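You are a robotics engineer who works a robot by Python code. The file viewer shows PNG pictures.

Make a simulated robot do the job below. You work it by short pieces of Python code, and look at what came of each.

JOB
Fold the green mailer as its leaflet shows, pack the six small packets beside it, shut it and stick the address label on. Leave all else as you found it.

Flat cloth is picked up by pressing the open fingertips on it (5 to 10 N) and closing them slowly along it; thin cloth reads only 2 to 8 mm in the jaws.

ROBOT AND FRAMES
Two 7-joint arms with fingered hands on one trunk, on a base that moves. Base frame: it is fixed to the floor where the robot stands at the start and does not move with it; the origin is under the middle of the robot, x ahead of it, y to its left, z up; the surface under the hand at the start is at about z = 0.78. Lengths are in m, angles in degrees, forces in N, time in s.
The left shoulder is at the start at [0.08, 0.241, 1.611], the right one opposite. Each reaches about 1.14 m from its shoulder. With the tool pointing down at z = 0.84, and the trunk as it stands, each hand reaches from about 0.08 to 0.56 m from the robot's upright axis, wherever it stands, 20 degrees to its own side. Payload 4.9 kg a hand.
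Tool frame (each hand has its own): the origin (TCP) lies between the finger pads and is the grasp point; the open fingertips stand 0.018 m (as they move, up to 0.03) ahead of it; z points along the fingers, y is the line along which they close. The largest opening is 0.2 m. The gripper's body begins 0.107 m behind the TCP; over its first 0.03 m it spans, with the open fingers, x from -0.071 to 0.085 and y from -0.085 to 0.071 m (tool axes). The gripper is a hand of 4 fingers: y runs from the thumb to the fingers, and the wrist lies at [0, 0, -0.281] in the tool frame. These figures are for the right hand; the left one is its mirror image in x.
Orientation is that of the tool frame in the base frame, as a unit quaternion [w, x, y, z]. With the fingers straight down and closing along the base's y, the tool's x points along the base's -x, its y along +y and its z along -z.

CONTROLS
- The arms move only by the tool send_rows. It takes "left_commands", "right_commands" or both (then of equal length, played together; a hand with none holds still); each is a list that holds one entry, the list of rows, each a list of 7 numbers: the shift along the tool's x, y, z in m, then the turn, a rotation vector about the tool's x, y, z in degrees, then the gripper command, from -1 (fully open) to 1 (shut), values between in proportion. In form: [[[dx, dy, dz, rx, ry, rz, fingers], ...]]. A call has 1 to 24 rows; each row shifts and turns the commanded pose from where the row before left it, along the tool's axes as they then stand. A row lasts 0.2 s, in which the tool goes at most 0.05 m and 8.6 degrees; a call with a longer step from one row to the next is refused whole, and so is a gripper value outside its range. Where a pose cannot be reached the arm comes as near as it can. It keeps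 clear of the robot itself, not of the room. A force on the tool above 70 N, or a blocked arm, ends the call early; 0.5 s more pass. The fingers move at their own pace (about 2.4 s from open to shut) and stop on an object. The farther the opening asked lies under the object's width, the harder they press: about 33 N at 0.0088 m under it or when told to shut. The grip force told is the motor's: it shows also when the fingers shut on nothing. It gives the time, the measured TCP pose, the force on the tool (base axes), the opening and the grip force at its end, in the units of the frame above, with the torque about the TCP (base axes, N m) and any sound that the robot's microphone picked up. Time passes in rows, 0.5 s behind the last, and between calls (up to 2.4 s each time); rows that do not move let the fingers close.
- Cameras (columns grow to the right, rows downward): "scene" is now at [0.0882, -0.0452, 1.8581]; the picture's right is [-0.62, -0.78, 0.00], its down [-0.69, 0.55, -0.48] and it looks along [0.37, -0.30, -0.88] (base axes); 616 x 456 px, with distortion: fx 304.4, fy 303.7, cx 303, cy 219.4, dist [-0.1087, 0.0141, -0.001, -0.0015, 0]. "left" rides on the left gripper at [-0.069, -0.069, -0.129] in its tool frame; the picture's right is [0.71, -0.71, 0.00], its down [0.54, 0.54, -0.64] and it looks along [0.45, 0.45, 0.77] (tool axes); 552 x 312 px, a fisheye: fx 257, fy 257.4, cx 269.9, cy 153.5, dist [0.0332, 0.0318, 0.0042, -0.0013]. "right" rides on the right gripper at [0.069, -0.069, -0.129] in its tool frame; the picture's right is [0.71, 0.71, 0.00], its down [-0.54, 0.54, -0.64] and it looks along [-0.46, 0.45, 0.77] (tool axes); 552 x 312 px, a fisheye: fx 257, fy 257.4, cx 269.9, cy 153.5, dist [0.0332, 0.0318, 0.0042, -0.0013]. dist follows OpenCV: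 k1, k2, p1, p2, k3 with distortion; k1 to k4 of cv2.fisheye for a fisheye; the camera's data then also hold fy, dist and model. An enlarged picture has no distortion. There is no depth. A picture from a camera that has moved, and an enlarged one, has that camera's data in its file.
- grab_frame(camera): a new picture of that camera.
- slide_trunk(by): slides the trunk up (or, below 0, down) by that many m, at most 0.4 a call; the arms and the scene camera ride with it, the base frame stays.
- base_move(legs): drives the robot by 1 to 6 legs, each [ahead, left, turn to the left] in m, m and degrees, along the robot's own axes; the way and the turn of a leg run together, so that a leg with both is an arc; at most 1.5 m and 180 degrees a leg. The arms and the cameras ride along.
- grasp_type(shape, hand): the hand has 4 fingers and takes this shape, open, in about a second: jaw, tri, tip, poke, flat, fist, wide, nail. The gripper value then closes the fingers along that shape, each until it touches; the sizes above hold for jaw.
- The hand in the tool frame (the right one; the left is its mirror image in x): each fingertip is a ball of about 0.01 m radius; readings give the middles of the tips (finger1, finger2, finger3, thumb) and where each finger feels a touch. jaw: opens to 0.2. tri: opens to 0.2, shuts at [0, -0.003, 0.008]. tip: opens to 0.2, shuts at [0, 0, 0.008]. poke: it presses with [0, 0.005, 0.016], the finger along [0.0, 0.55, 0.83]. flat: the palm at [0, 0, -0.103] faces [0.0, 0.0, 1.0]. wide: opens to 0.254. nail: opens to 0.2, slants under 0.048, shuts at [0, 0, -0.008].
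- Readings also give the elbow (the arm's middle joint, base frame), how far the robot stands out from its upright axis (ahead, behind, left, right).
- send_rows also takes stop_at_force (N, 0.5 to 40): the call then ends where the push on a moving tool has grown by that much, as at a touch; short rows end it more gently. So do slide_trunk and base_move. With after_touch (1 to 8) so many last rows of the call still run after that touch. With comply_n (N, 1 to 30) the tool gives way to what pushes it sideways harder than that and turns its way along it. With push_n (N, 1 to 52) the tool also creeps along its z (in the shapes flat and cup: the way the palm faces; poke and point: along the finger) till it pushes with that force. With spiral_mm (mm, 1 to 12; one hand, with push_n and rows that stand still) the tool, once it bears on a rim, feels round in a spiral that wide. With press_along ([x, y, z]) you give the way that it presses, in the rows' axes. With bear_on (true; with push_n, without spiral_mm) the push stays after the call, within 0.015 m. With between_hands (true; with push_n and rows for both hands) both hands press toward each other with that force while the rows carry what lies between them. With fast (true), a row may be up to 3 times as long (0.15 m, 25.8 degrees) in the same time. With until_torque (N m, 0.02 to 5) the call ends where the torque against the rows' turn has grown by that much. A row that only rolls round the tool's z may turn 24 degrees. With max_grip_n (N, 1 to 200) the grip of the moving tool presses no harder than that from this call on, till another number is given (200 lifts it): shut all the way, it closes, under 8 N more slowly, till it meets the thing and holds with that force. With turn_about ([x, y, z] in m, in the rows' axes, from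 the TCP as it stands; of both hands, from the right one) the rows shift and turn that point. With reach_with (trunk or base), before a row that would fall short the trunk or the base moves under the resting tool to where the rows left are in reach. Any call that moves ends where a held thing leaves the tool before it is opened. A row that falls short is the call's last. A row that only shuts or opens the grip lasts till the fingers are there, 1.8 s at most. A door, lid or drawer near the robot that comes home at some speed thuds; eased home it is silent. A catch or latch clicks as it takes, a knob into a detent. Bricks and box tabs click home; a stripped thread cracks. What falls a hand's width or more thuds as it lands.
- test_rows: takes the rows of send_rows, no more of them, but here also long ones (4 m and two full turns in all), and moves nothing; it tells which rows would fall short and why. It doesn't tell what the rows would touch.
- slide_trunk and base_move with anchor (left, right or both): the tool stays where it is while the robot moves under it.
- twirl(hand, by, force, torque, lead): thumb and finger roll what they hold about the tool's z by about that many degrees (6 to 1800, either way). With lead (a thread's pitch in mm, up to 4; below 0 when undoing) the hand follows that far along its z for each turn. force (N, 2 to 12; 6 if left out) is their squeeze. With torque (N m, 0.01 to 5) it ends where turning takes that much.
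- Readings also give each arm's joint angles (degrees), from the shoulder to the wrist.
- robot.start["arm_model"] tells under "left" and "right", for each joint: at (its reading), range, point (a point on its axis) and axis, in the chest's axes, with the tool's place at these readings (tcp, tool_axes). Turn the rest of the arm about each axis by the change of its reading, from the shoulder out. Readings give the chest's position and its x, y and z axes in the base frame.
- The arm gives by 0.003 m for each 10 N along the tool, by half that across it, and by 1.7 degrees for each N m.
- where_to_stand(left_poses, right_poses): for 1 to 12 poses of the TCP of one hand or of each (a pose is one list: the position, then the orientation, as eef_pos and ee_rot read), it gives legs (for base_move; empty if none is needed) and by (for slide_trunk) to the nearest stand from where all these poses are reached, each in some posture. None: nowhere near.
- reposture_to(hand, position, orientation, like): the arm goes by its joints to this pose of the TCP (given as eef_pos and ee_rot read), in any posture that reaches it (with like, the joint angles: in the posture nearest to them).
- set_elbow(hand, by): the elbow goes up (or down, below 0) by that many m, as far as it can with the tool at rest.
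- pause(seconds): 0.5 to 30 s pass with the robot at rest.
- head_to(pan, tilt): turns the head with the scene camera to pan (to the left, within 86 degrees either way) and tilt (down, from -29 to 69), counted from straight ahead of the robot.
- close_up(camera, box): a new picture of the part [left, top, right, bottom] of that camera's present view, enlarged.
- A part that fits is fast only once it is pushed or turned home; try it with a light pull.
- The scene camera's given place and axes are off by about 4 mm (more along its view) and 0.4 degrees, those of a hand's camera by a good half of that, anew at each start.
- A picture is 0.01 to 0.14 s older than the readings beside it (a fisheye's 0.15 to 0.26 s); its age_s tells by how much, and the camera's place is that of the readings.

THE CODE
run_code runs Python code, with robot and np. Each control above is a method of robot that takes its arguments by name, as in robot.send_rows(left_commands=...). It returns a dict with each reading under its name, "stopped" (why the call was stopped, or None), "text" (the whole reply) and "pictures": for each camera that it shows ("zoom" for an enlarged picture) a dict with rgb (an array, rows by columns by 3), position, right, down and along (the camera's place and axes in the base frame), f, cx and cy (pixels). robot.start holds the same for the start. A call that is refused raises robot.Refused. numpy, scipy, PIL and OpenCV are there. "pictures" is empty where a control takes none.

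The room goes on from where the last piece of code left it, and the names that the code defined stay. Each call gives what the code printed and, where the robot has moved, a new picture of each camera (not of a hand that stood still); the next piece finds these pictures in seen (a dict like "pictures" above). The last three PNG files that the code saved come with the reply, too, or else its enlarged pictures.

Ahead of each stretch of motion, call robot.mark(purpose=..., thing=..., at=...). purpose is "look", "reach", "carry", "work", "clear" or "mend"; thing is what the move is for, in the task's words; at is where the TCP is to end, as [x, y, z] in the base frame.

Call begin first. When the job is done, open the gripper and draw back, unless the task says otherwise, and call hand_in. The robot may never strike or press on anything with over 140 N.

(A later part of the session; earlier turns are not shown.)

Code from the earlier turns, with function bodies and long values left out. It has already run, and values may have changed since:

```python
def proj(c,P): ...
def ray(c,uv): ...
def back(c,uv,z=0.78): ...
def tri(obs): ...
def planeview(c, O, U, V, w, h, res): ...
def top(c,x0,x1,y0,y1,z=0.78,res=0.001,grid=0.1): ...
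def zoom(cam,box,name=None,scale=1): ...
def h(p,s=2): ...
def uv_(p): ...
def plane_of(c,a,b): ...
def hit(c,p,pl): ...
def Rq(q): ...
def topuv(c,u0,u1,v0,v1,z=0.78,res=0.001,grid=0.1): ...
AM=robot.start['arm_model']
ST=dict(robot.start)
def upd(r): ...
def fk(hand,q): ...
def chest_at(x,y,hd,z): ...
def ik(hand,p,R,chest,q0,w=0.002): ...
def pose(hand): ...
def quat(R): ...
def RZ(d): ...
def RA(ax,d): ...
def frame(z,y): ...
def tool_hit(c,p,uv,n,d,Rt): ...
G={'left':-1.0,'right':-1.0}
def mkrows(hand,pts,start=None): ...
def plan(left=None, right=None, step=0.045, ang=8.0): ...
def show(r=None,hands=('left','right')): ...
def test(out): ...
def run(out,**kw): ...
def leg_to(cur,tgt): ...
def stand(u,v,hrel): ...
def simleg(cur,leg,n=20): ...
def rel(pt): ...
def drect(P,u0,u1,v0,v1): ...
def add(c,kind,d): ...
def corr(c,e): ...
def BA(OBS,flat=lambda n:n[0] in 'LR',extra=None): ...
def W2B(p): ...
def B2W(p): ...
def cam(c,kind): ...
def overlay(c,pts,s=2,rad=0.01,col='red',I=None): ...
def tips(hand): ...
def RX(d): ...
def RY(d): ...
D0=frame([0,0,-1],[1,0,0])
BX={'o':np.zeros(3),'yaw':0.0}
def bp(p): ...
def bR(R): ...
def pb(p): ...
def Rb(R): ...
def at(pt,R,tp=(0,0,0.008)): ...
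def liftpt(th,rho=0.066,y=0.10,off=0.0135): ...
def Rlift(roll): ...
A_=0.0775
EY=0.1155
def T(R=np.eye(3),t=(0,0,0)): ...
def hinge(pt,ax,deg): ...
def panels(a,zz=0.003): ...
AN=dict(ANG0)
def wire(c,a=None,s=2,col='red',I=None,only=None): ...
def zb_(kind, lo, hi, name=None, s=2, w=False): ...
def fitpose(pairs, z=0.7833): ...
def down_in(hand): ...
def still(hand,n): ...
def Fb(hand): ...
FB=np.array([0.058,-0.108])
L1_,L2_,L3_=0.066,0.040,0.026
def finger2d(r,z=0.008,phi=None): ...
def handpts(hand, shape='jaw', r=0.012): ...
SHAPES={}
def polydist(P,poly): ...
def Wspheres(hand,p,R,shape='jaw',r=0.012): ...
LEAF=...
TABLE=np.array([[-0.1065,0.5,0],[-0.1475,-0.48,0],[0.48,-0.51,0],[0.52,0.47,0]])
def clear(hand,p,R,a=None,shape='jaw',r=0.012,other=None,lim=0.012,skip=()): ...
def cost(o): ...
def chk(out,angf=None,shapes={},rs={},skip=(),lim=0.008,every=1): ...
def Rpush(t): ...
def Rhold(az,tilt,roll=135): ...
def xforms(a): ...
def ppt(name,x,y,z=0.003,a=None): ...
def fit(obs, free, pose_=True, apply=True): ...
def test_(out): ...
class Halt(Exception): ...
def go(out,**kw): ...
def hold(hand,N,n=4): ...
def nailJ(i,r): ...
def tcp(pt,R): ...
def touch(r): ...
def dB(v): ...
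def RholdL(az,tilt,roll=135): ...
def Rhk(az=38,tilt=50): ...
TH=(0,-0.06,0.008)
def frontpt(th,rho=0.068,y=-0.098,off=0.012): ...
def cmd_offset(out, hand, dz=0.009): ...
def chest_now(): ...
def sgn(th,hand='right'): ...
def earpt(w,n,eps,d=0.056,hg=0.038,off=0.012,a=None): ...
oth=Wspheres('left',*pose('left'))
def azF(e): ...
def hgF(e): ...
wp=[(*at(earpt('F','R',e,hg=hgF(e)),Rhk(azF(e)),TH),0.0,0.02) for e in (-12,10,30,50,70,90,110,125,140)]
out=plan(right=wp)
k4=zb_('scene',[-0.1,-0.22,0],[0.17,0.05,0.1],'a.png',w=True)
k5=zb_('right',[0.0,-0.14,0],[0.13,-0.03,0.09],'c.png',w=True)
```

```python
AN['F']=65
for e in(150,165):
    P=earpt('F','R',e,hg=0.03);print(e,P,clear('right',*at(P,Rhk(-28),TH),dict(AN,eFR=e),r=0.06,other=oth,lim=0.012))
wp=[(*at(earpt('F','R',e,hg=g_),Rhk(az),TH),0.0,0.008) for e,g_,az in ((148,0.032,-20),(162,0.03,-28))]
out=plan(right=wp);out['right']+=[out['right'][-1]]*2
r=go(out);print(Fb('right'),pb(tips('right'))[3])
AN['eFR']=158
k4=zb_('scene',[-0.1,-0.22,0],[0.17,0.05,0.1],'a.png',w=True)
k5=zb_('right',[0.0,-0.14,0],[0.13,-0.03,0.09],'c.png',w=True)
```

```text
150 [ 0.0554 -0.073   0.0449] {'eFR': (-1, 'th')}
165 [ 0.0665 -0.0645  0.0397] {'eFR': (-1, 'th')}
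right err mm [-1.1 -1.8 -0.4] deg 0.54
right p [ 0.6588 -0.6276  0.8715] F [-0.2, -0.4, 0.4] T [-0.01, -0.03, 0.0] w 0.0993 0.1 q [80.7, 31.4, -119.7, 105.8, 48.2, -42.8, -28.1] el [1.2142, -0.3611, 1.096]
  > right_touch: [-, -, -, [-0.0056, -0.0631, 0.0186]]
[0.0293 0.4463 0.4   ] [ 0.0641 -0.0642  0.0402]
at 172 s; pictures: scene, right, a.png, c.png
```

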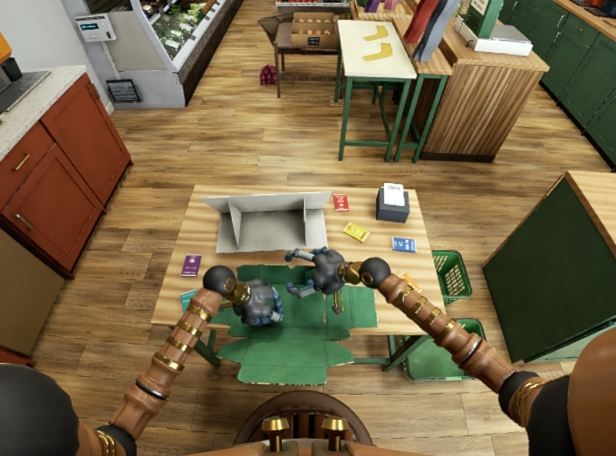

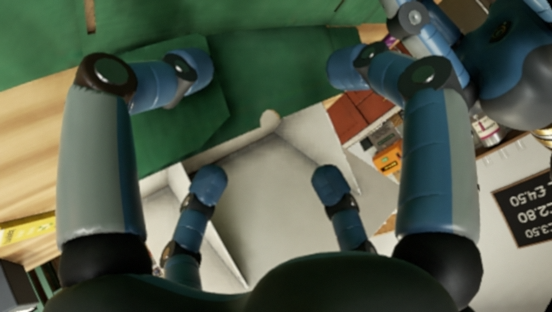

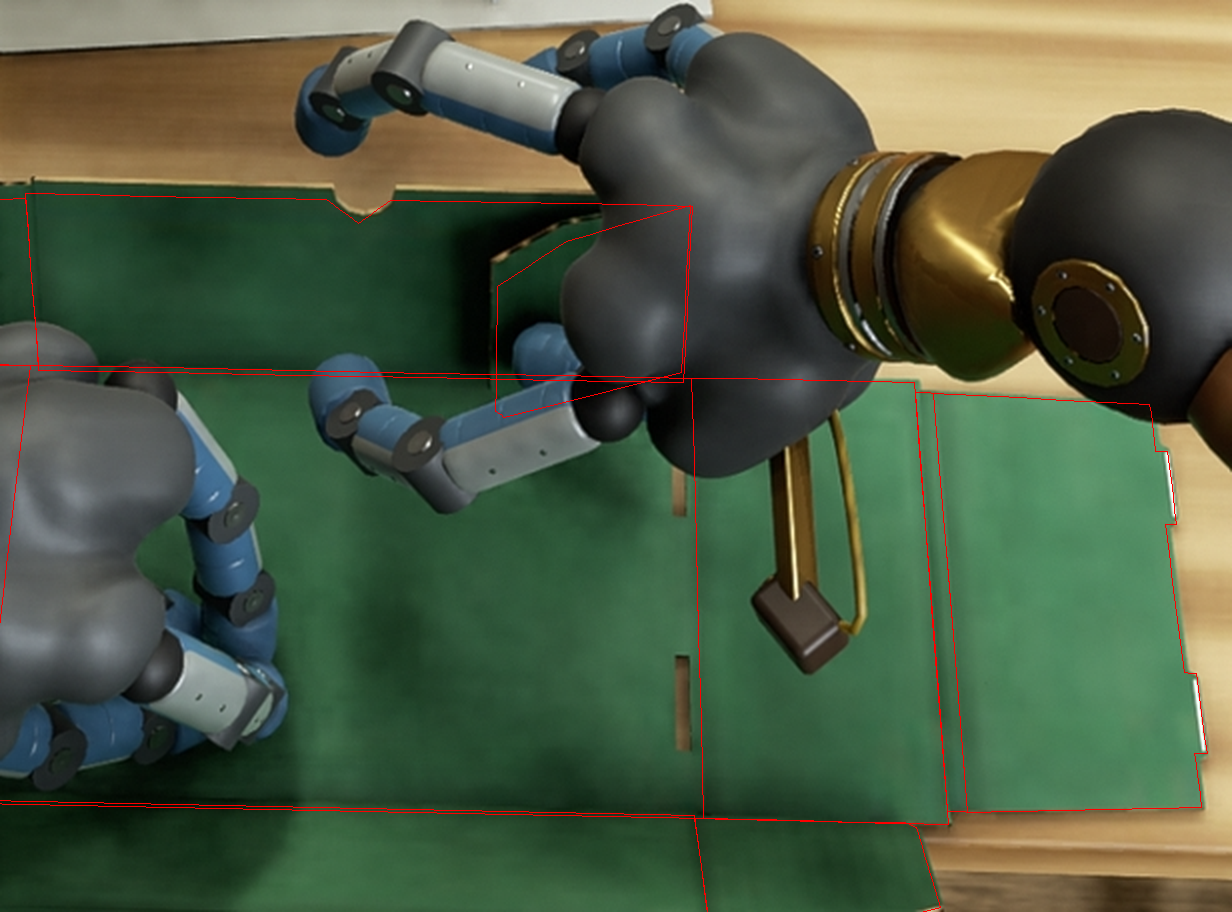

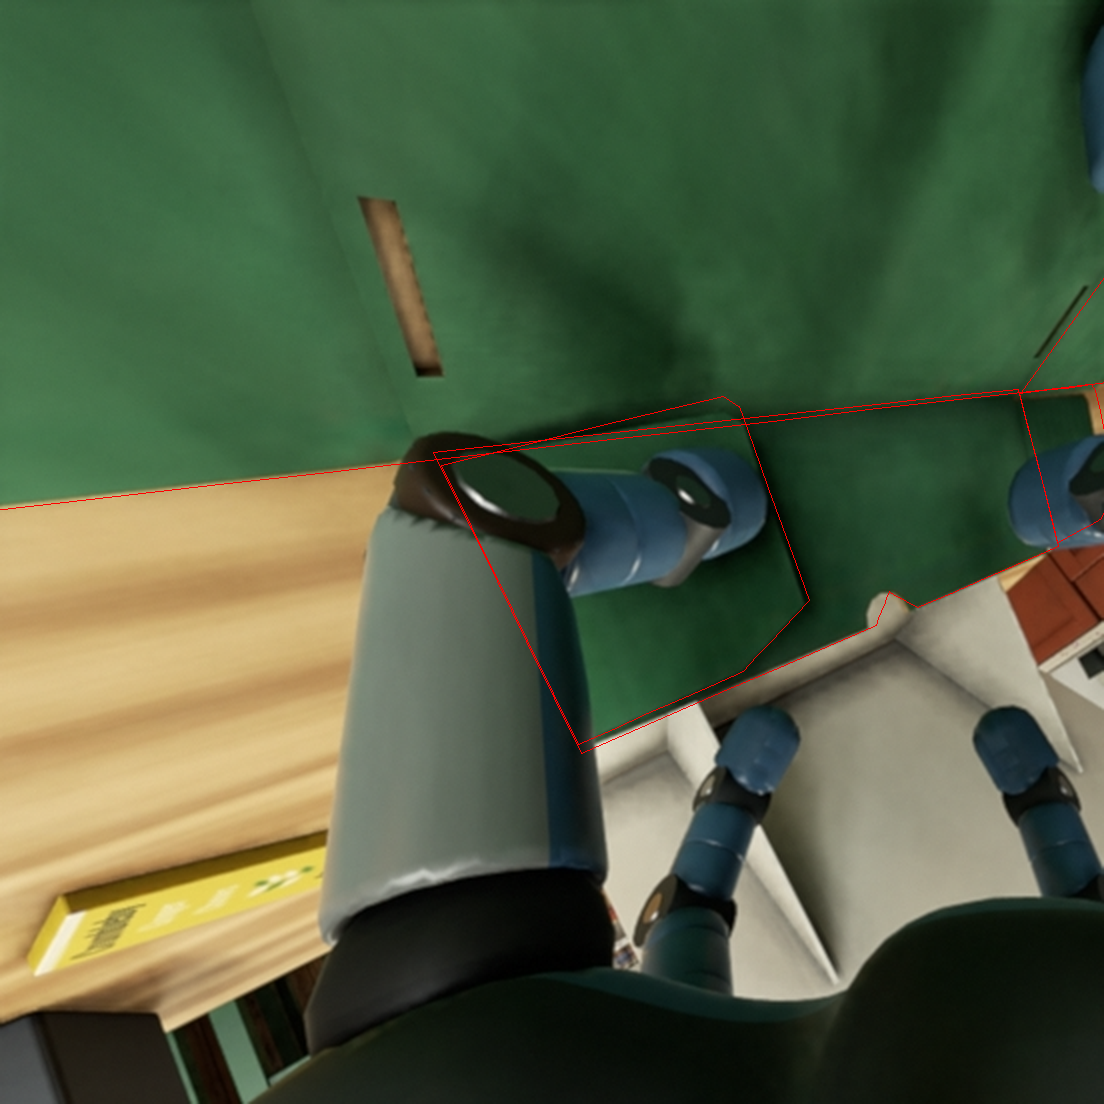

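```python
AN['F']=60
wp=[(*at(earpt('F','R',177,hg=0.028),Rhk(-30),TH),0.0,0.008)]
out=plan(right=wp);out['right']+=[out['right'][-1]]*2
r=go(out);print(Fb('right'),pb(tips('right'))[3])
k5=zb_('right',[0.0,-0.14,0],[0.13,-0.03,0.09],'b.png',w=True)
robot.mark(purpose='clear',thing='green mailer: front right ear',at=bp([0.0,-0.17,0.09]).tolist())
wp=[(*at(earpt('F','R',e,hg=0.032),Rhk(-28),TH),0.0,0.025) for e in (150,120,95)]+[(*at([0.02,-0.165,0.055],Rhk(-25),TH),0.0,0.025)]
out=plan(right=wp);chk(out,angf=lambda i:dict(AN,eFR=180),rs={'right':0.06},lim=0.005)
r=go(out);print(Fb('right'),pb(tips('right'))[3])
AN['eFR']=90
k4=zb_('scene',[-0.1,-0.22,0],[0.17,0.05,0.1],'a.png',w=True)
k5=zb_('right',[0.0,-0.14,0],[0.13,-0.03,0.09],'c.png',w=True)
```

```text
right err mm [0.7 1.  0.1] deg 0.44
right p [ 0.6443 -0.6236  0.8644] F [2.2, -0.1, 1.3] T [0.02, -0.15, -0.02] w 0.1009 0.1 q [80.6, 29.1, -118.6, 104.2, 45.0, -42.5, -26.3] el [1.2109, -0.374, 1.0894]
  > right_touch: [-, -, -, [-0.0057, -0.0628, 0.0179]]
[-2.0667 -0.7608  1.3   ] [ 0.0777 -0.0616  0.0332]
right err mm [-2.   0.6 -2.7] deg 0.33
right p [ 0.7381 -0.5523  0.8834] F [-0.3, -0.3, 0.0] T [0.0, -0.03, 0.0] w 0.0997 0.0 q [89.4, 45.8, -128.0, 112.0, 61.8, -36.3, -36.1] el [1.2812, -0.2815, 1.158]
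[0.1602 0.3929 0.    ] [ 0.0219 -0.165   0.052 ]
at 175 s; pictures: scene, right, b.png, a.png, c.png
```

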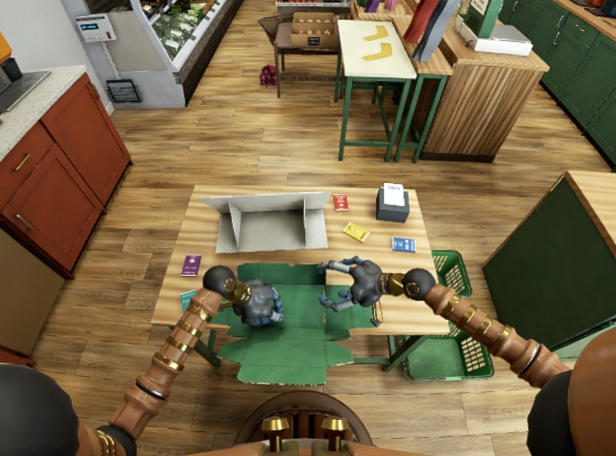

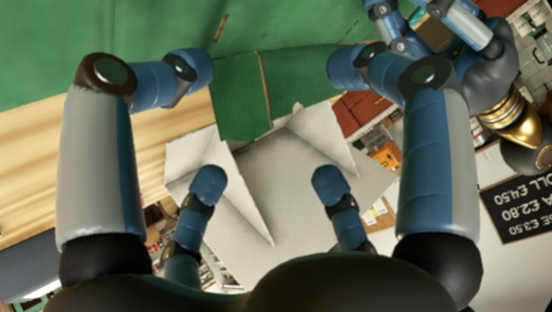

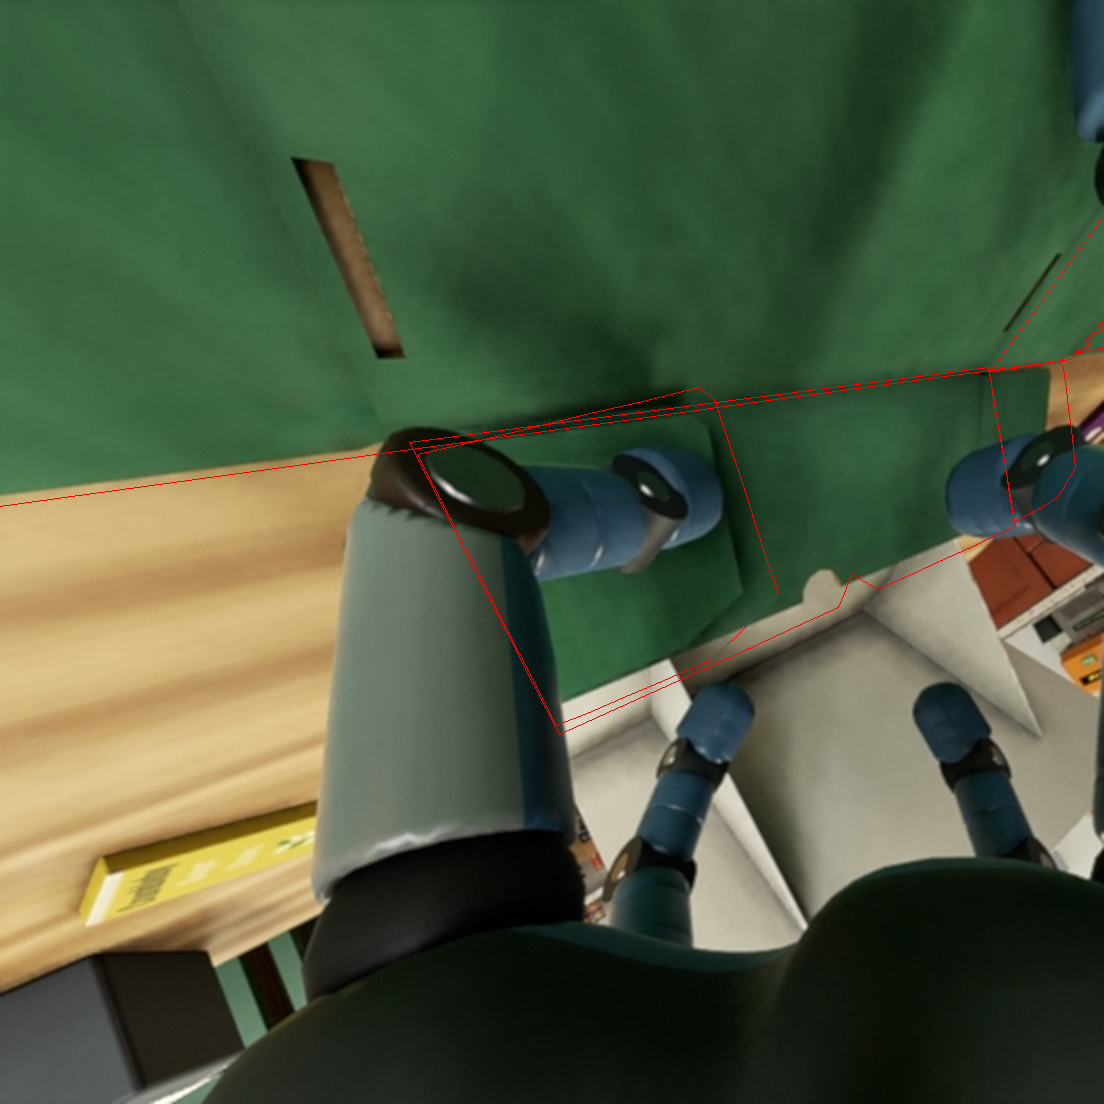

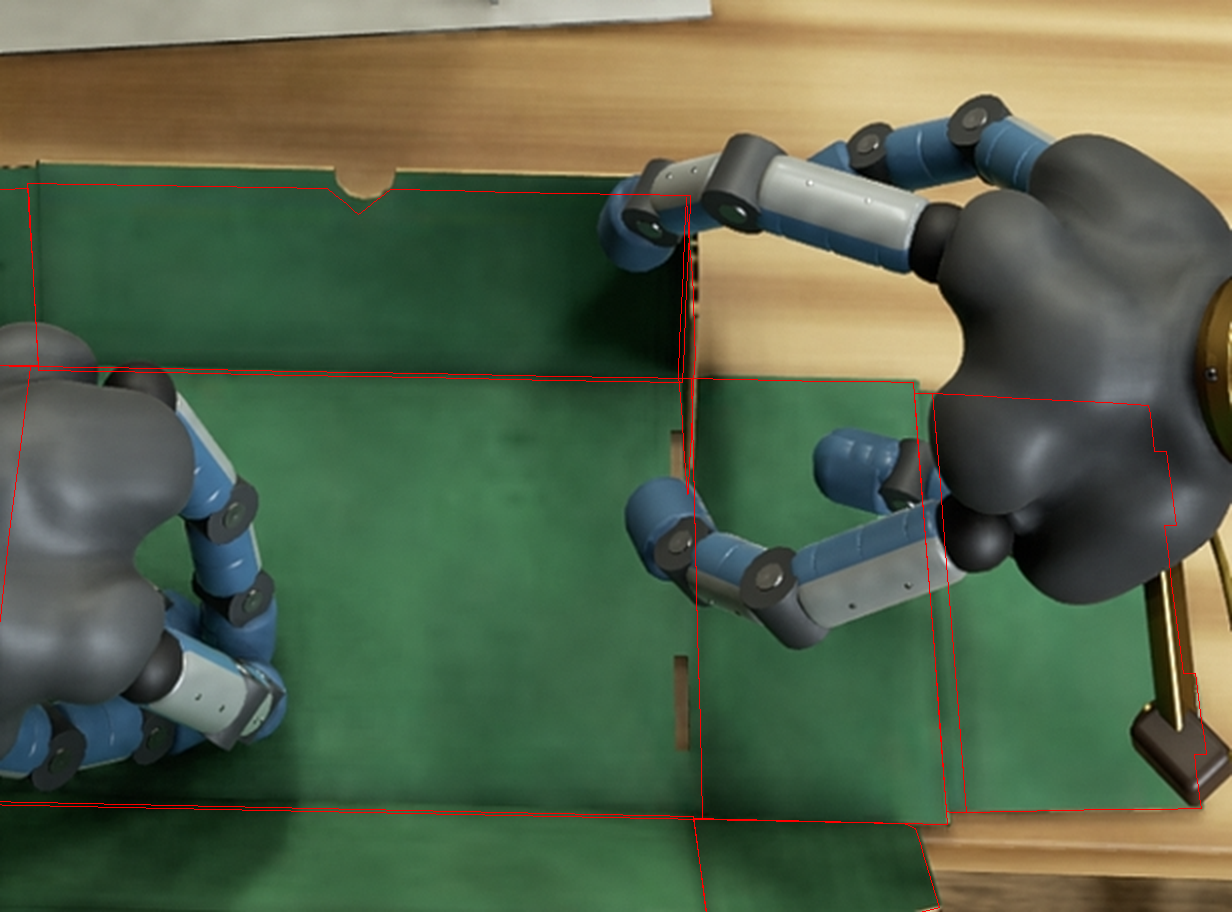

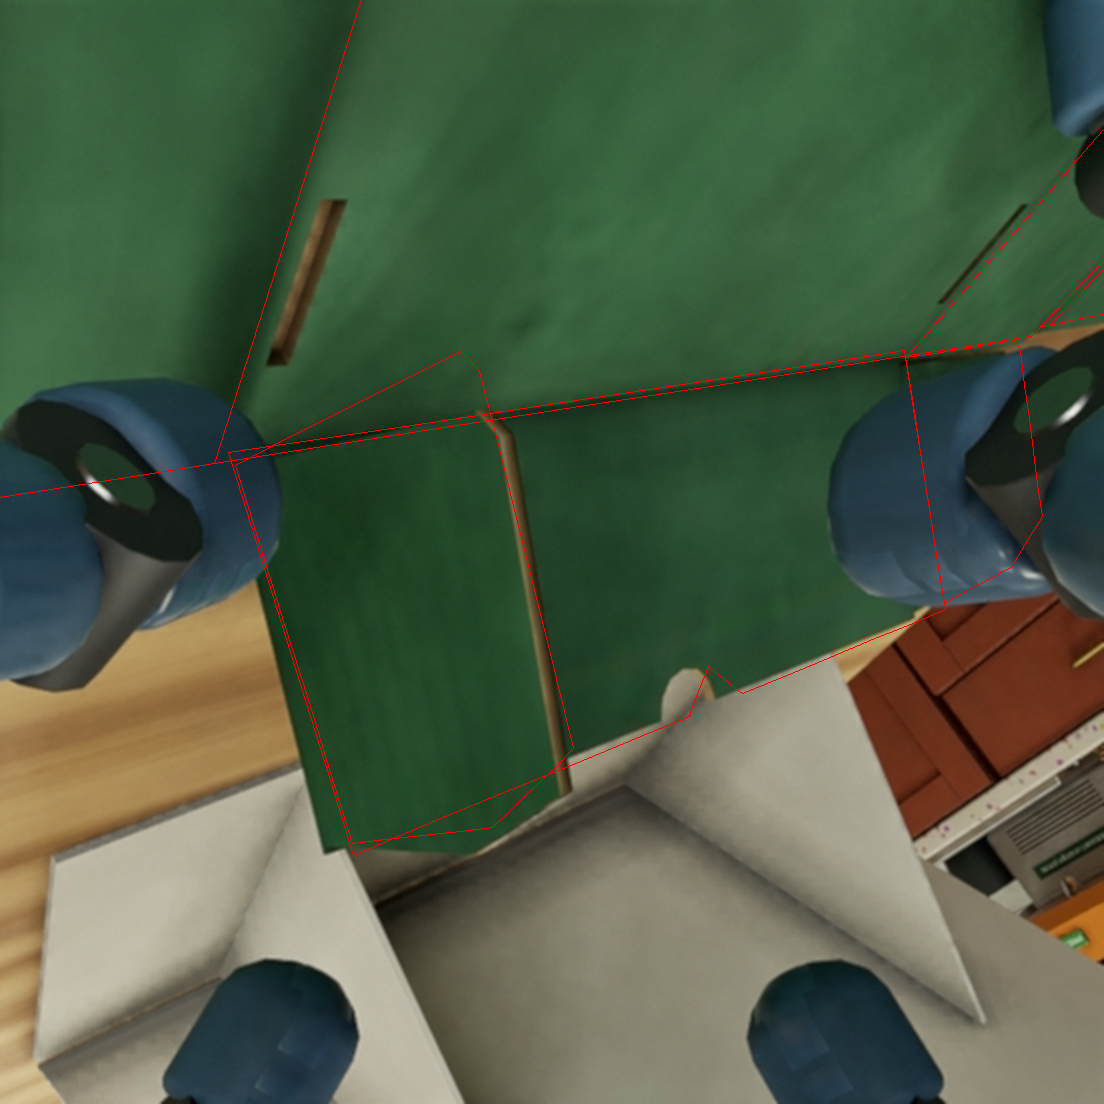

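```python
import inspect, time
print(BX, AN)
for k in ['left','right']:
    print(k, pose(k)); print(tips(k))
from PIL import Image
for c in ['scene','left','right']:
    r=robot.grab_frame(camera=c)
    p=r['pictures'][c]
    Image.fromarray(p['rgb']).resize((p['rgb'].shape[1]*2,p['rgb'].shape[0]*2),Image.LANCZOS).save(f'/tmp/v_{c}.png')
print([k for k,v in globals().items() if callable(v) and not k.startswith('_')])
```

```text
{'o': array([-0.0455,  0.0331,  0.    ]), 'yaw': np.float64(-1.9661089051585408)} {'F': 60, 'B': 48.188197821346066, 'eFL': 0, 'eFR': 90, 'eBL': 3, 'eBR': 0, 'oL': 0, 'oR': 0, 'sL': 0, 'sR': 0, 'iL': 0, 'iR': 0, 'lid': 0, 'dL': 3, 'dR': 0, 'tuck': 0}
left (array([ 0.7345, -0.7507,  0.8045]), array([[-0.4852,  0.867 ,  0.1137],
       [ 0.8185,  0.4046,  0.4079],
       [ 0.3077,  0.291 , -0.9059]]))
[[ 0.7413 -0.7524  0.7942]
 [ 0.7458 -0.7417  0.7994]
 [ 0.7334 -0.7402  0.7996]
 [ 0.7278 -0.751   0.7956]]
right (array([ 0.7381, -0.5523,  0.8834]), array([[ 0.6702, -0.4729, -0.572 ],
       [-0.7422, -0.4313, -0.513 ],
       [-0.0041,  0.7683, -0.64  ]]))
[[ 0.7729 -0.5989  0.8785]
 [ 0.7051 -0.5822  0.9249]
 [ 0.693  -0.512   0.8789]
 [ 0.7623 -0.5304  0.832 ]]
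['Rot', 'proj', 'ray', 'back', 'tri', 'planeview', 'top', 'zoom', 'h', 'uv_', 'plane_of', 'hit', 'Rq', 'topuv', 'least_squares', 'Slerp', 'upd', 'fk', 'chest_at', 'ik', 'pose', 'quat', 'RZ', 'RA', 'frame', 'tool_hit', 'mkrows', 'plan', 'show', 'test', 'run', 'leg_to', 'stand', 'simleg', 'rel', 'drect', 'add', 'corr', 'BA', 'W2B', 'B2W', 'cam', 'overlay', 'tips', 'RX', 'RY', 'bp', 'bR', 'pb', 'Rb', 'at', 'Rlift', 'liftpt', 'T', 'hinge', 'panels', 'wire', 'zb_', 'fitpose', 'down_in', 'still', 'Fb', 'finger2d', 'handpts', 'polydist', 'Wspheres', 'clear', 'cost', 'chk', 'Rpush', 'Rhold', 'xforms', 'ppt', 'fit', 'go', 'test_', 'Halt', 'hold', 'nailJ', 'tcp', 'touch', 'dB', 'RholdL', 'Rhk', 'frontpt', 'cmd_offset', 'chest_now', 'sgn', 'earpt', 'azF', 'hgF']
at 175 s; pictures: v_scene.png, v_left.png, v_right.png
```

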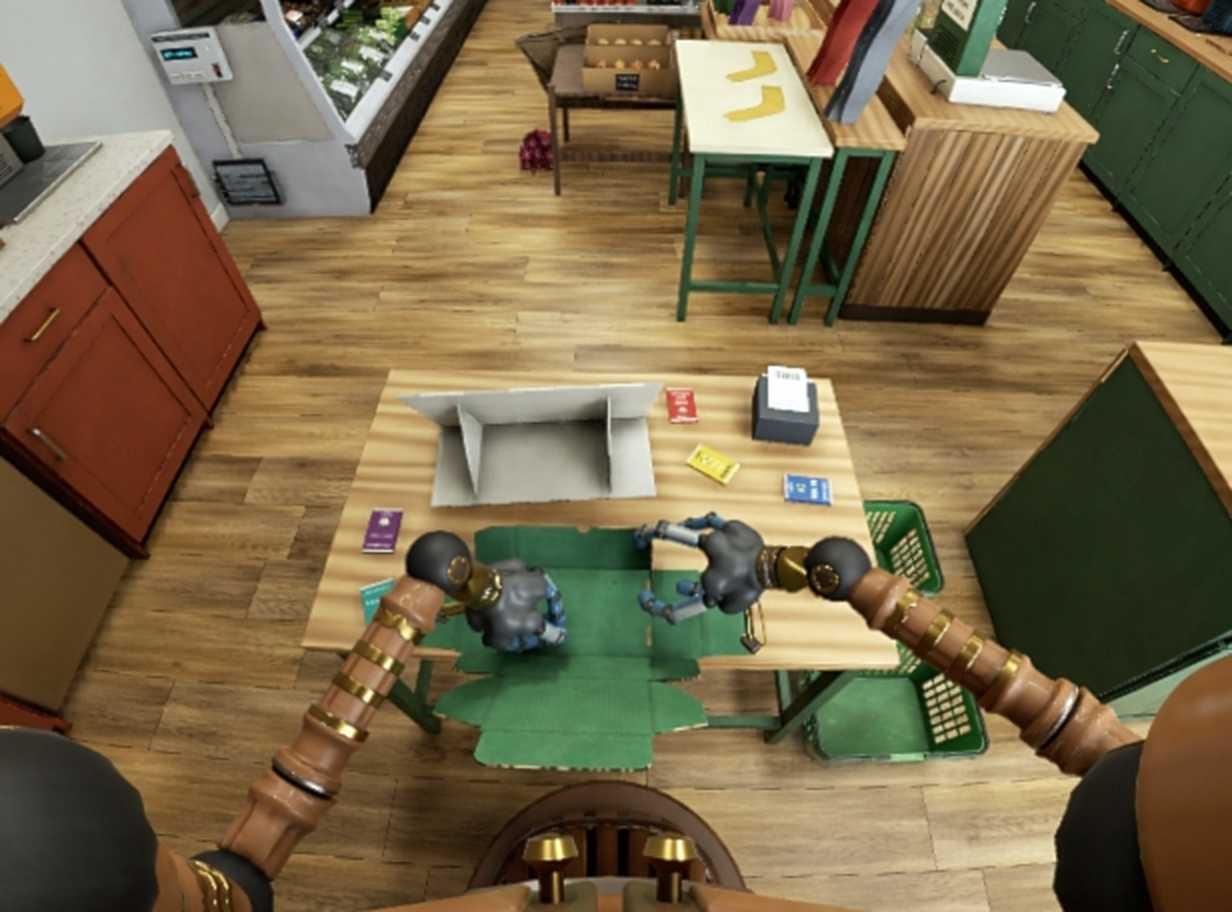

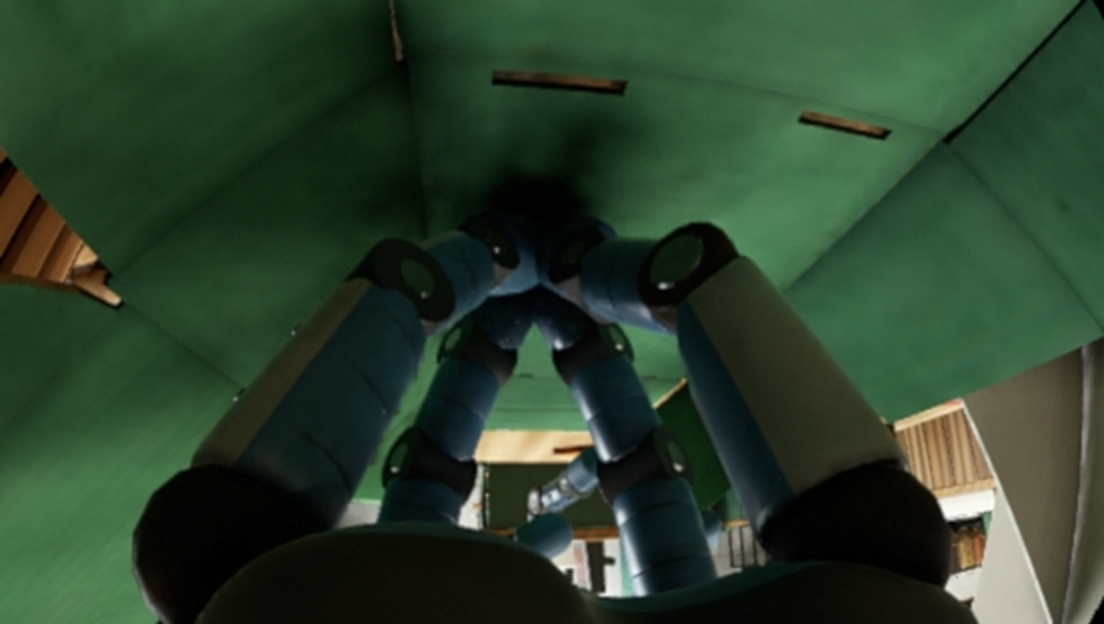

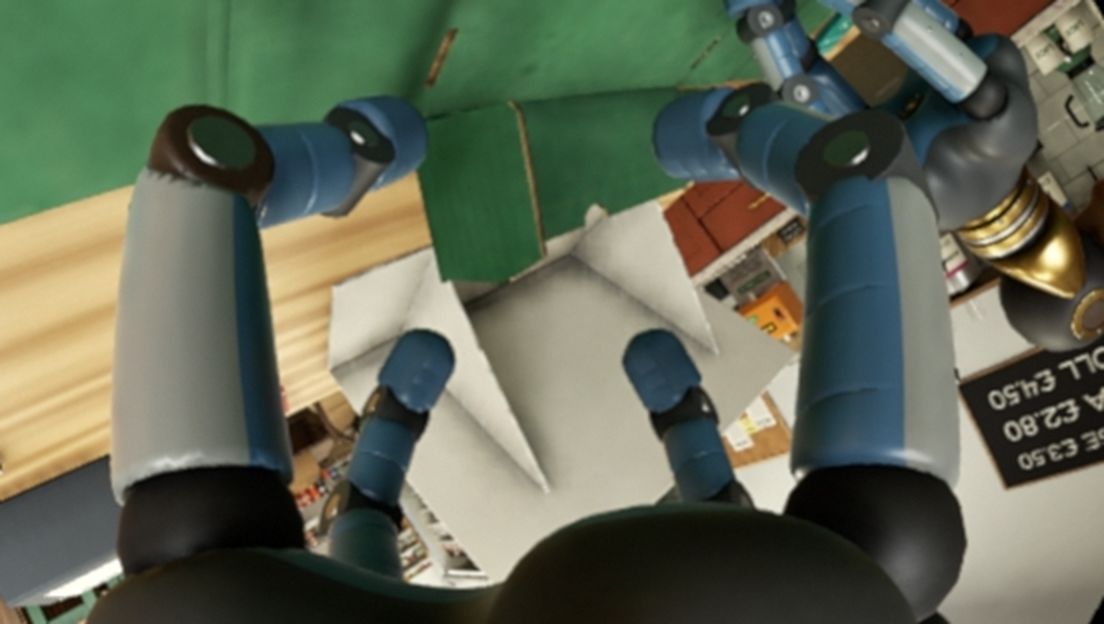

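```python
print(FB,L1_,L2_,L3_,D0,G)
print({k:np.round(v,4).tolist() for k,v in panels({k:0 for k in AN}).items()})
AN['F']=52
zb_('scene',(-0.25,-0.3,0),(0.17,0.3,0.12),'/tmp/a.png')
```

```text
[ 0.058 -0.108] 0.066 0.04 0.026 [[-0.  1.  0.]
 [ 1.  0.  0.]
 [ 0.  0. -1.]] {'left': 1.0, 'right': 0.0}
{'base': [[0.0775, 0.1185, 0.003], [0.0775, -0.1185, 0.003], [-0.0775, -0.1185, 0.003], [-0.0775, 0.1185, 0.003]], 'F': [[0.0775, 0.1155, 0.003], [0.155, 0.1155, 0.003], [0.155, 0.011, 0.003], [0.145, 0.0, 0.003], [0.155, -0.011, 0.003], [0.155, -0.1155, 0.003], [0.0775, -0.1155, 0.003]], 'B': [[-0.0775, 0.1155, 0.003], [-0.156, 0.1155, 0.003], [-0.156, -0.1155, 0.003], [-0.0775, -0.1155, 0.003]], 'lid': [[-0.156, 0.1077, 0.003], [-0.3055, 0.1077, 0.003], [-0.3055, -0.1077, 0.003], [-0.156, -0.1077, 0.003]], 'tuck': [[-0.3055, 0.103, 0.003], [-0.358, 0.103, 0.003], [-0.372, 0.097, 0.003], [-0.3778, 0.084, 0.003], [-0.3778, -0.084, 0.003], [-0.372, -0.097, 0.003], [-0.358, -0.103, 0.003], [-0.3055, -0.103, 0.003]], 'eFL': [[0.0795, 0.1155, 0.003], [0.0795, 0.184, 0.003], [0.083, 0.187, 0.003], [0.1375, 0.187, 0.003], [0.15, 0.162, 0.003], [0.153, 0.1155, 0.003]], 'eBL': [[-0.0795, 0.1155, 0.003], [-0.0795, 0.184, 0.003], [-0.083, 0.187, 0.003], [-0.1375, 0.187, 0.003], [-0.15, 0.162, 0.003], [-0.153, 0.1155, 0.003]], 'oL': [[0.0775, 0.1185, 0.003], [0.0775, 0.198, 0.003], [-0.0775, 0.198, 0.003], [-0.0775, 0.1185, 0.003]], 'sL': [[0.0735, 0.198, 0.003], [0.0735, 0.2045, 0.003], [-0.0735, 0.2045, 0.003], [-0.0735, 0.198, 0.003]], 'iL': [[0.0735, 0.2045, 0.003], [0.0706, 0.281, 0.003], [0.053, 0.281, 0.003], [0.053, 0.285, 0.003], [0.026, 0.285, 0.003], [0.026, 0.281, 0.003], [-0.026, 0.281, 0.003], [-0.026, 0.285, 0.003], [-0.053, 0.285, 0.003], [-0.053, 0.281, 0.003], [-0.0706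, 0.281, 0.003], [-0.0735, 0.2045, 0.003]], 'dL': [[-0.159, 0.1077, 0.003], [-0.162, 0.121, 0.003], [-0.172, 0.138, 0.003], [-0.19, 0.156, 0.003], [-0.2215, 0.177, 0.003], [-0.2733, 0.177, 0.003], [-0.298, 0.1077, 0.003]], 'eFR': [[0.0795, -0.1155, 0.003], [0.0795, -0.184, 0.003], [0.083, -0.187, 0.003], [0.1375, -0.187, 0.003], [0.15, -0.162, 0.003], [0.153, -0.1155, 0.003]], 'eBR': [[-0.0795, -0.1155, 0.003], [-0.0795, -0.184, 0.003], [-0.083, -0.187, 0.003], [-0.1375, -0.187, 0.003], [-0.15, -0.162, 0.003], [-0.153, -0.1155, 0.003]], 'oR': [[0.0775, -0.1185, 0.003], [0.0775, -0.198, 0.003], [-0.0775, -0.198, 0.003], [-0.0775, -0.1185, 0.003]], 'sR': [[0.0735, -0.198, 0.003], [0.0735, -0.2045, 0.003], [-0.0735, -0.2045, 0.003], [-0.0735, -0.198, 0.003]], 'iR': [[0.0735, -0.2045, 0.003], [0.0706, -0.281, 0.003], [0.053, -0.281, 0.003], [0.053, -0.285, 0.003], [0.026, -0.285, 0.003], [0.026, -0.281, 0.003], [-0.026, -0.281, 0.003], [-0.026, -0.285, 0.003], [-0.053, -0.285, 0.003], [-0.053, -0.281, 0.003], [-0.0706, -0.281, 0.003], [-0.0735, -0.2045, 0.003]], 'dR': [[-0.159, -0.1077, 0.003], [-0.162, -0.121, 0.003], [-0.172, -0.138, 0.003], [-0.19, -0.156, 0.003], [-0.2215, -0.177, 0.003], [-0.2733, -0.177, 0.003], [-0.298, -0.1077, 0.003]]}
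at 175 s; pictures: a.png
```

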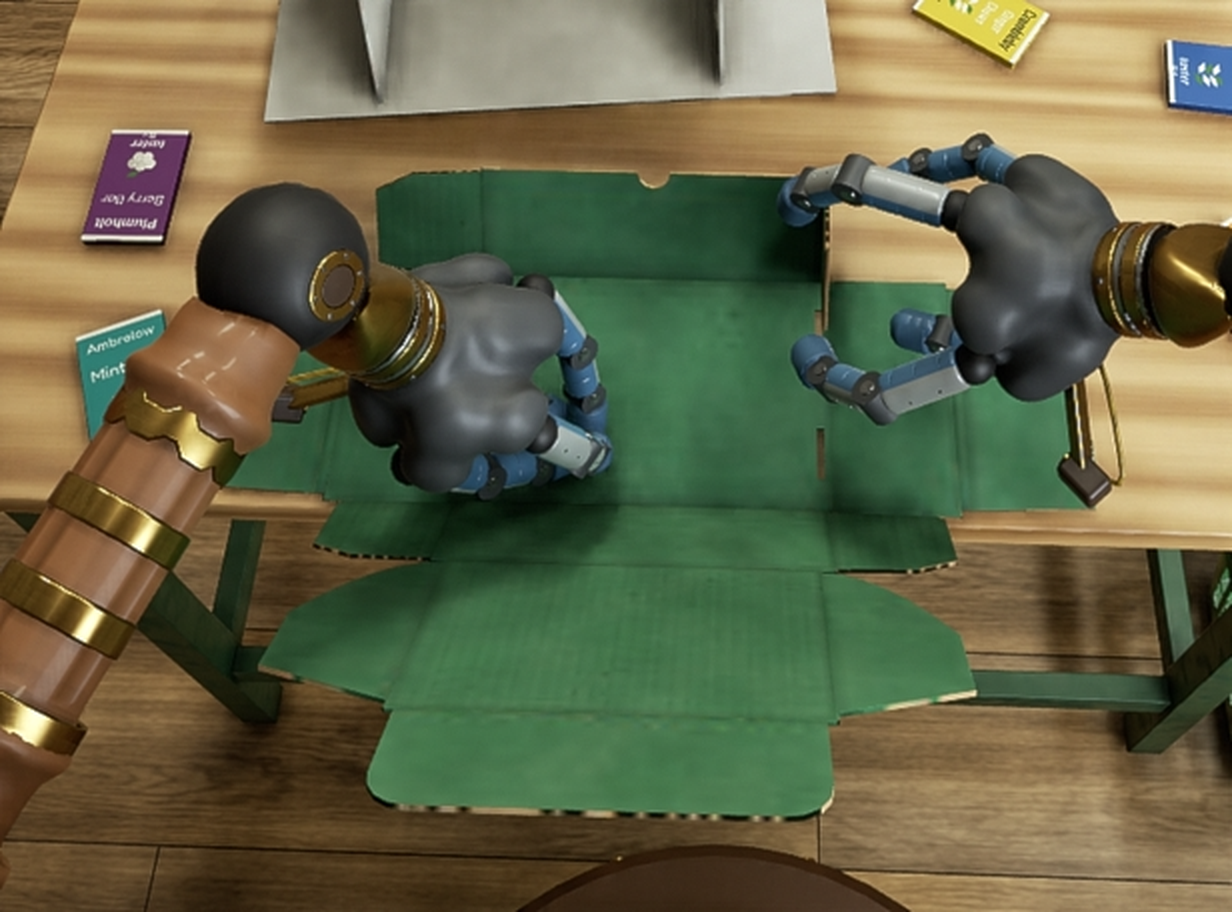

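```python
from scipy.optimize import minimize
def pdist(P,poly):
    a=poly;b=np.roll(poly,-1,0);n=np.cross(a,b).sum(0);n/=np.linalg.norm(n)
    e=b-a;W_=P[:,None,:]-a[None];t=np.clip((W_*e).sum(2)/(e*e).sum(1),0,1)
    de=np.linalg.norm(W_-t[...,None]*e,axis=2).min(1);dn=(P-a[0])@n
    u=e[0]/np.linalg.norm(e[0]);v=np.cross(n,u);px=((P-a[0])@u)[:,None];py=((P-a[0])@v)[:,None]
    ax,ay=(a-a[0])@u,(a-a[0])@v;bx,by=np.roll(ax,-1),np.roll(ay,-1)
    cr=((ay>py)!=(by>py))&(px<(bx-ax)*(py-ay)/np.where(by==ay,1e-12,by-ay)+ax)
    return np.where(cr.sum(1)%2==1,np.abs(dn),de)
_HP={}
def wideJ(i,r): return finger2d(r,z=np.interp(r,[0.11,0.137],[0.008,-0.009]),phi=np.interp(r,[0.012,0.045,0.11,0.137],[-33,-18,8,25]))
SHAPES['wide']=wideJ
def HP(hand,r,shape='jaw'):
    k=(hand,round(float(r),4),shape)
    if k not in _HP:
        S=handpts(hand,shape,k[1]);tip=np.zeros(len(S))
        for i in range(4): tip[i*18+13:i*18+16]=1
        _HP[k]=np.c_[S,tip]
    return _HP[k]
def toBX(P): return (np.array(P)-BX['o'])@RZ(BX['yaw'])
def bpose(hand): p,R=pose(hand);return pb(p),Rb(R)
def SB(hand,p,R,r,shape='jaw'): S=HP(hand,r,shape).copy();S[:,:3]=S[:,:3]@R.T+p;return S
def obst(a):
    P=panels(a,0.0015);P['table']=toBX(TABLE)-[0,0,0.0015]
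    for i,l in enumerate(LEAF): P['leaf%d'%i]=toBX(l)
    return P
NM='f1 f2 f3 th body cam'.split()
def gaps(S,P,other=None,allow=()):
    # allow: (panel, finger) pairs whose tip may touch
    o={}
    for n,pl in P.items():
        d=pdist(S[:,:3],pl)-S[:,3]-0.0015
        if n=='table': d=np.where((S[:,2]<0)&(pdist(S[:,:3],pl)<np.abs(S[:,2])+0.0016),S[:,2]-S[:,3],d)
        for m,f in allow:
            if m==n: d=np.where((S[:,4]==f)&(S[:,5]>0),1,d)
        o[n]=d
    if other is not None: o['other']=(np.linalg.norm(S[:,None,:3]-other[None,:,:3],axis=2)-other[None,:,3]).min(1)-S[:,3]
    return o
def rep(S,P,other=None,allow=(),lim=0.01):
    return {n:(int(round(d.min()*1000)),NM[int(S[d.argmin(),4])]) for n,d in gaps(S,P,other,allow).items() if d.min()<lim}
def pen(S,P,other=None,allow=(),m=0.015,mo=0.025):
    c=0
    for n,d in gaps(S,P,other,allow).items():
        mm=mo if n=='other' or n.startswith('leaf') else (0.008 if n in('table','base','oL','oR','iL','iR','sL','sR') else m)
        c+=(np.maximum(0,mm-d)**2).sum()
    return c*1e4
def RH(hand,az,tilt,roll): return Rhold(az,tilt,roll) if hand=='right' else RholdL(az,tilt,roll)
def optR(hand,keys,x0,r,other,fi=3,lam=0.0004,mu=0.0001,shape='jaw',pref=None):
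    # keys: (tip point, angles, allow); unknown (az,tilt,roll) per key
    Ps=[obst(k[1]) for k in keys];tp=HP(hand,r,shape)[fi*18+15,:3];x0=np.array(x0,float)*np.ones((len(keys),3));pref=x0 if pref is None else pref
    def one(i,x): R=RH(hand,*x);return pen(SB(hand,keys[i][0]-R@tp,R,r,shape),Ps[i],other,keys[i][2])
    def f(v):
        X=v.reshape(-1,3);c=0;g=np.zeros_like(X)
        for i in range(len(X)):
            c0=one(i,X[i]);c+=c0
            for j in range(3): x=X[i].copy();x[j]+=0.3;g[i,j]=(one(i,x)-c0)/0.3
        D=np.diff(X,axis=0);c+=lam*10*(D**2).sum()+mu*((X-pref)**2).sum();g+=2*mu*(X-pref);g[1:]+=20*lam*D;g[:-1]-=20*lam*D
        return c,g.ravel()
    s=minimize(f,x0.ravel(),jac=True,method='L-BFGS-B',options=dict(maxiter=40));X=s.x.reshape(-1,3)
    for i,x in enumerate(X):
        R=RH(hand,*x);print(i,keys[i][0].round(3),x.round(0),rep(SB(hand,keys[i][0]-R@tp,R,r,shape),Ps[i],other,keys[i][2]))
    return X
print(len(HP('right',0.06)),HP('right',0.06)[3*18+15])
Lsp=SB('left',*bpose('left'),0.012)
keys=[]
for eps,d,hg in[(0,0.058,0.04),(30,0.056,0.04),(60,0.054,0.04),(90,0.052,0.038),(120,0.05,0.036),(150,0.05,0.034),(176,0.05,0.032)]:
    a=dict(AN,eBR=eps);keys.append((earpt('B','R',eps,d,hg),a,[('eBR',3),('B',3)]))
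t=time.time()
for x0 in[(25,45,90),(40,40,60),(10,50,45)]:
    print(x0);X=optR('right',keys,x0,0.06,Lsp)
print(time.time()-t)
```

```text
80 [ 0.     -0.06    0.008   0.0115  3.      1.    ]
(25, 45, 90)
0 [-0.113 -0.174  0.023] [ -4.  91. 108.] {'eBR': (7, 'th')}
1 [-0.091 -0.17   0.043] [  7.  85. 111.] {'iR': (6, 'th'), 'dR': (9, 'f1'), 'table': (9, 'th')}
2 [-0.074 -0.153  0.058] [13. 82. 96.] {}
3 [-0.064 -0.128  0.064] [18. 78. 91.] {}
4 [-0.065 -0.101  0.061] [23. 75. 86.] {}
5 [-0.074 -0.078  0.05 ] [28. 72. 80.] {}
6 [-0.087 -0.066  0.036] [33. 70. 74.] {}
(40, 40, 60)
0 [-0.113 -0.174  0.023] [ 2. 96. 91.] {'eBR': (7, 'th'), 'dR': (10, 'f1'), 'table': (8, 'body')}
1 [-0.091 -0.17   0.043] [ 6. 87. 81.] {'table': (7, 'th')}
2 [-0.074 -0.153  0.058] [13. 81. 79.] {}
3 [-0.064 -0.128  0.064] [19. 76. 76.] {}
4 [-0.065 -0.101  0.061] [24. 71. 74.] {}
5 [-0.074 -0.078  0.05 ] [28. 69. 72.] {}
6 [-0.087 -0.066  0.036] [32. 66. 70.] {}
(10, 50, 45)
0 [-0.113 -0.174  0.023] [-16.  80.  57.] {'eBR': (9, 'th')}
1 [-0.091 -0.17   0.043] [-11.  73.  58.] {}
2 [-0.074 -0.153  0.058] [-7. 66. 59.] {}
3 [-0.064 -0.128  0.064] [-3. 59. 61.] {}
4 [-0.065 -0.101  0.061] [ 0. 52. 63.] {}
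5 [-0.074 -0.078  0.05 ] [ 8. 46. 62.] {}
6 [-0.087 -0.066  0.036] [11. 43. 56.] {}
32.5218288898468
at 175 s; pictures: none, as the robot has not moved
```

```python
def tp_(hand,r,fi=3,shape='jaw'): return HP(hand,r,shape)[fi*18+15,:3]
def chk2(out,rs,angf=None,allow=(),lim=0.008,shapes={}):
    n=len(next(iter(out.values())))
    for i in range(n):
        a=angf(i) if angf else AN;P=obst(a);S={}
        for k in('left','right'):
            p,R=(pb(out[k][i][0]),Rb(out[k][i][1])) if k in out else bpose(k)
            r=rs[k](i) if callable(rs[k]) else rs[k];S[k]=SB(k,p,R,r,shapes.get(k,'jaw'))
        m=[(k,rep(S[k],P,S['left' if k=='right' else 'right'],allow,lim)) for k in out]
        if any(x[1] for x in m): print(i,m)
def track(out,hand,every=3):
    q=np.array(ST[hand+'_joint angles'],float);ch=chest_now()
    for i,(p,R,g) in enumerate(out[hand]):
        q,e,ea,pts=ik(hand,p,R,ch,q)
        if i%every==0 or i==len(out[hand])-1: print(i,q.round(0),'err',round(e*1000,1),round(ea,1),'elbow',pb(pts[3]).round(2))
print(AM['right']['range'],AM['left']['range'])
way=[at((-0.04,-0.205,0.048),Rhold(-18,57,70),TH),at((-0.112,-0.208,0.026),Rhold(-12,64,56),TH)]
arc=[(0,0.056,0.04,(-12,64,55)),(20,0.056,0.04,(-10,63,55)),(40,0.055,0.04,(-8,61,56)),(60,0.054,0.039,(-5,58,58)),(80,0.054,0.037,(-3,56,60)),(100,0.054,0.034,(0,53,61)),(120,0.055,0.031,(3,50,62)),(140,0.056,0.029,(6,48,62)),(160,0.057,0.027,(9,46,60))]
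wp=way+[at(earpt('B','R',e,d,hg,0.014 if e==0 else 0.012),Rhold(*x),TH) for e,d,hg,x in arc]
out=plan(right=wp);n=len(out['right']);print(n)
chk2(out,{'left':0.012,'right':0.06},lambda i:dict(AN,eBR=arc[max(0,i-(n-len(arc)))][0]),allow=[('eBR',3)],lim=0.012)
track(out,'right');test(out)
```

```text
[[-107.0, 107.0], [-66.0, 124.0], [-147.0, 147.0], [2.0, 147.0], [-164.0, 164.0], [-115.0, 115.0], [-172.0, 172.0]] [[-107.0, 107.0], [-66.0, 124.0], [-147.0, 147.0], [2.0, 147.0], [-164.0, 164.0], [-115.0, 115.0], [-172.0, 172.0]]
14
5 [('right', {'eBR': (4, 'th')})]
6 [('right', {'eBR': (9, 'th')})]
10 [('right', {'eFR': (10, 'f3')})]
11 [('right', {'eFR': (5, 'f3')})]
12 [('right', {'eFR': (5, 'f3')})]
0 [  92.   48. -129.  110.   73.  -35.  -42.] err 0.0 0.0 elbow [-0.38 -0.6   0.39]
3 [ 105.   47. -134.  105.  100.  -43.  -58.] err 0.0 0.0 elbow [-0.45 -0.6   0.39]
6 [ 101.   47. -135.  104.  105.  -43.  -56.] err 0.0 0.0 elbow [-0.43 -0.6   0.38]
9 [  85.   49. -128.  107.   93.  -43.  -43.] err 0.0 0.0 elbow [-0.34 -0.61  0.4 ]
12 [  70.   48. -123.  107.   81.  -46.  -32.] err 0.0 0.0 elbow [-0.26 -0.57  0.4 ]
13 [  66.   47. -122.  106.   78.  -47.  -29.] err 0.0 0.0 elbow [-0.24 -0.56  0.39]
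14 rows: every row is in reach
right fingertips at the last pose, as now bent (base frame): [[0.82, -0.718, 0.883], [0.737, -0.714, 0.899], [0.729, -0.654, 0.84], [0.813, -0.658, 0.825]]
at 175 s; pictures: scene
```

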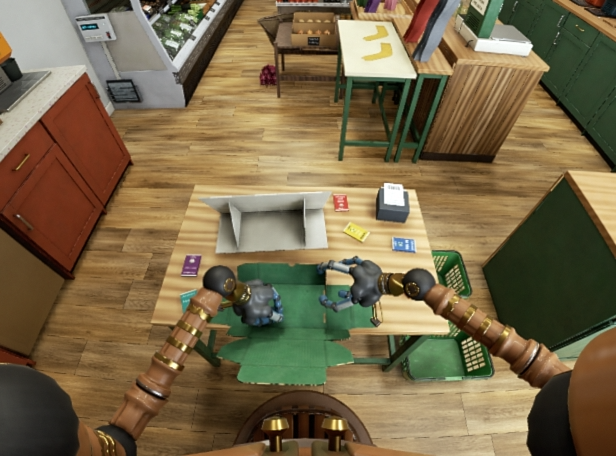

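```python
robot.mark(purpose='reach',thing='back right ear of the mailer',at=wp[2][0].tolist())
r=go(plan(right=wp[:3],step=0.035))
print(pb(tips('right')).round(4),Fb('right'),Fb('left'))
zb_('scene',(-0.25,-0.3,0),(0.17,0.1,0.12),'/tmp/a.png',w=True)
```

```text
right err mm [ 2.  -0.1  2. ] deg 0.16
right p [ 0.8562 -0.5696  0.8517] F [-0.2, -0.2, -1.4] T [-0.01, 0.0, -0.01] w 0.0997 0.0 q [98.0, 51.9, -140.9, 104.4, 115.0, -33.9, -63.6] el [1.3443, -0.2754, 1.192]
[[-0.122  -0.135   0.0983]
 [-0.04   -0.1444  0.1128]
 [-0.0329 -0.183   0.0376]
 [-0.1168 -0.1724  0.0239]] [ 0.1068  0.2619 -1.4   ] [-0.474   3.7061 34.    ]
at 177 s; pictures: scene, right, a.png
```

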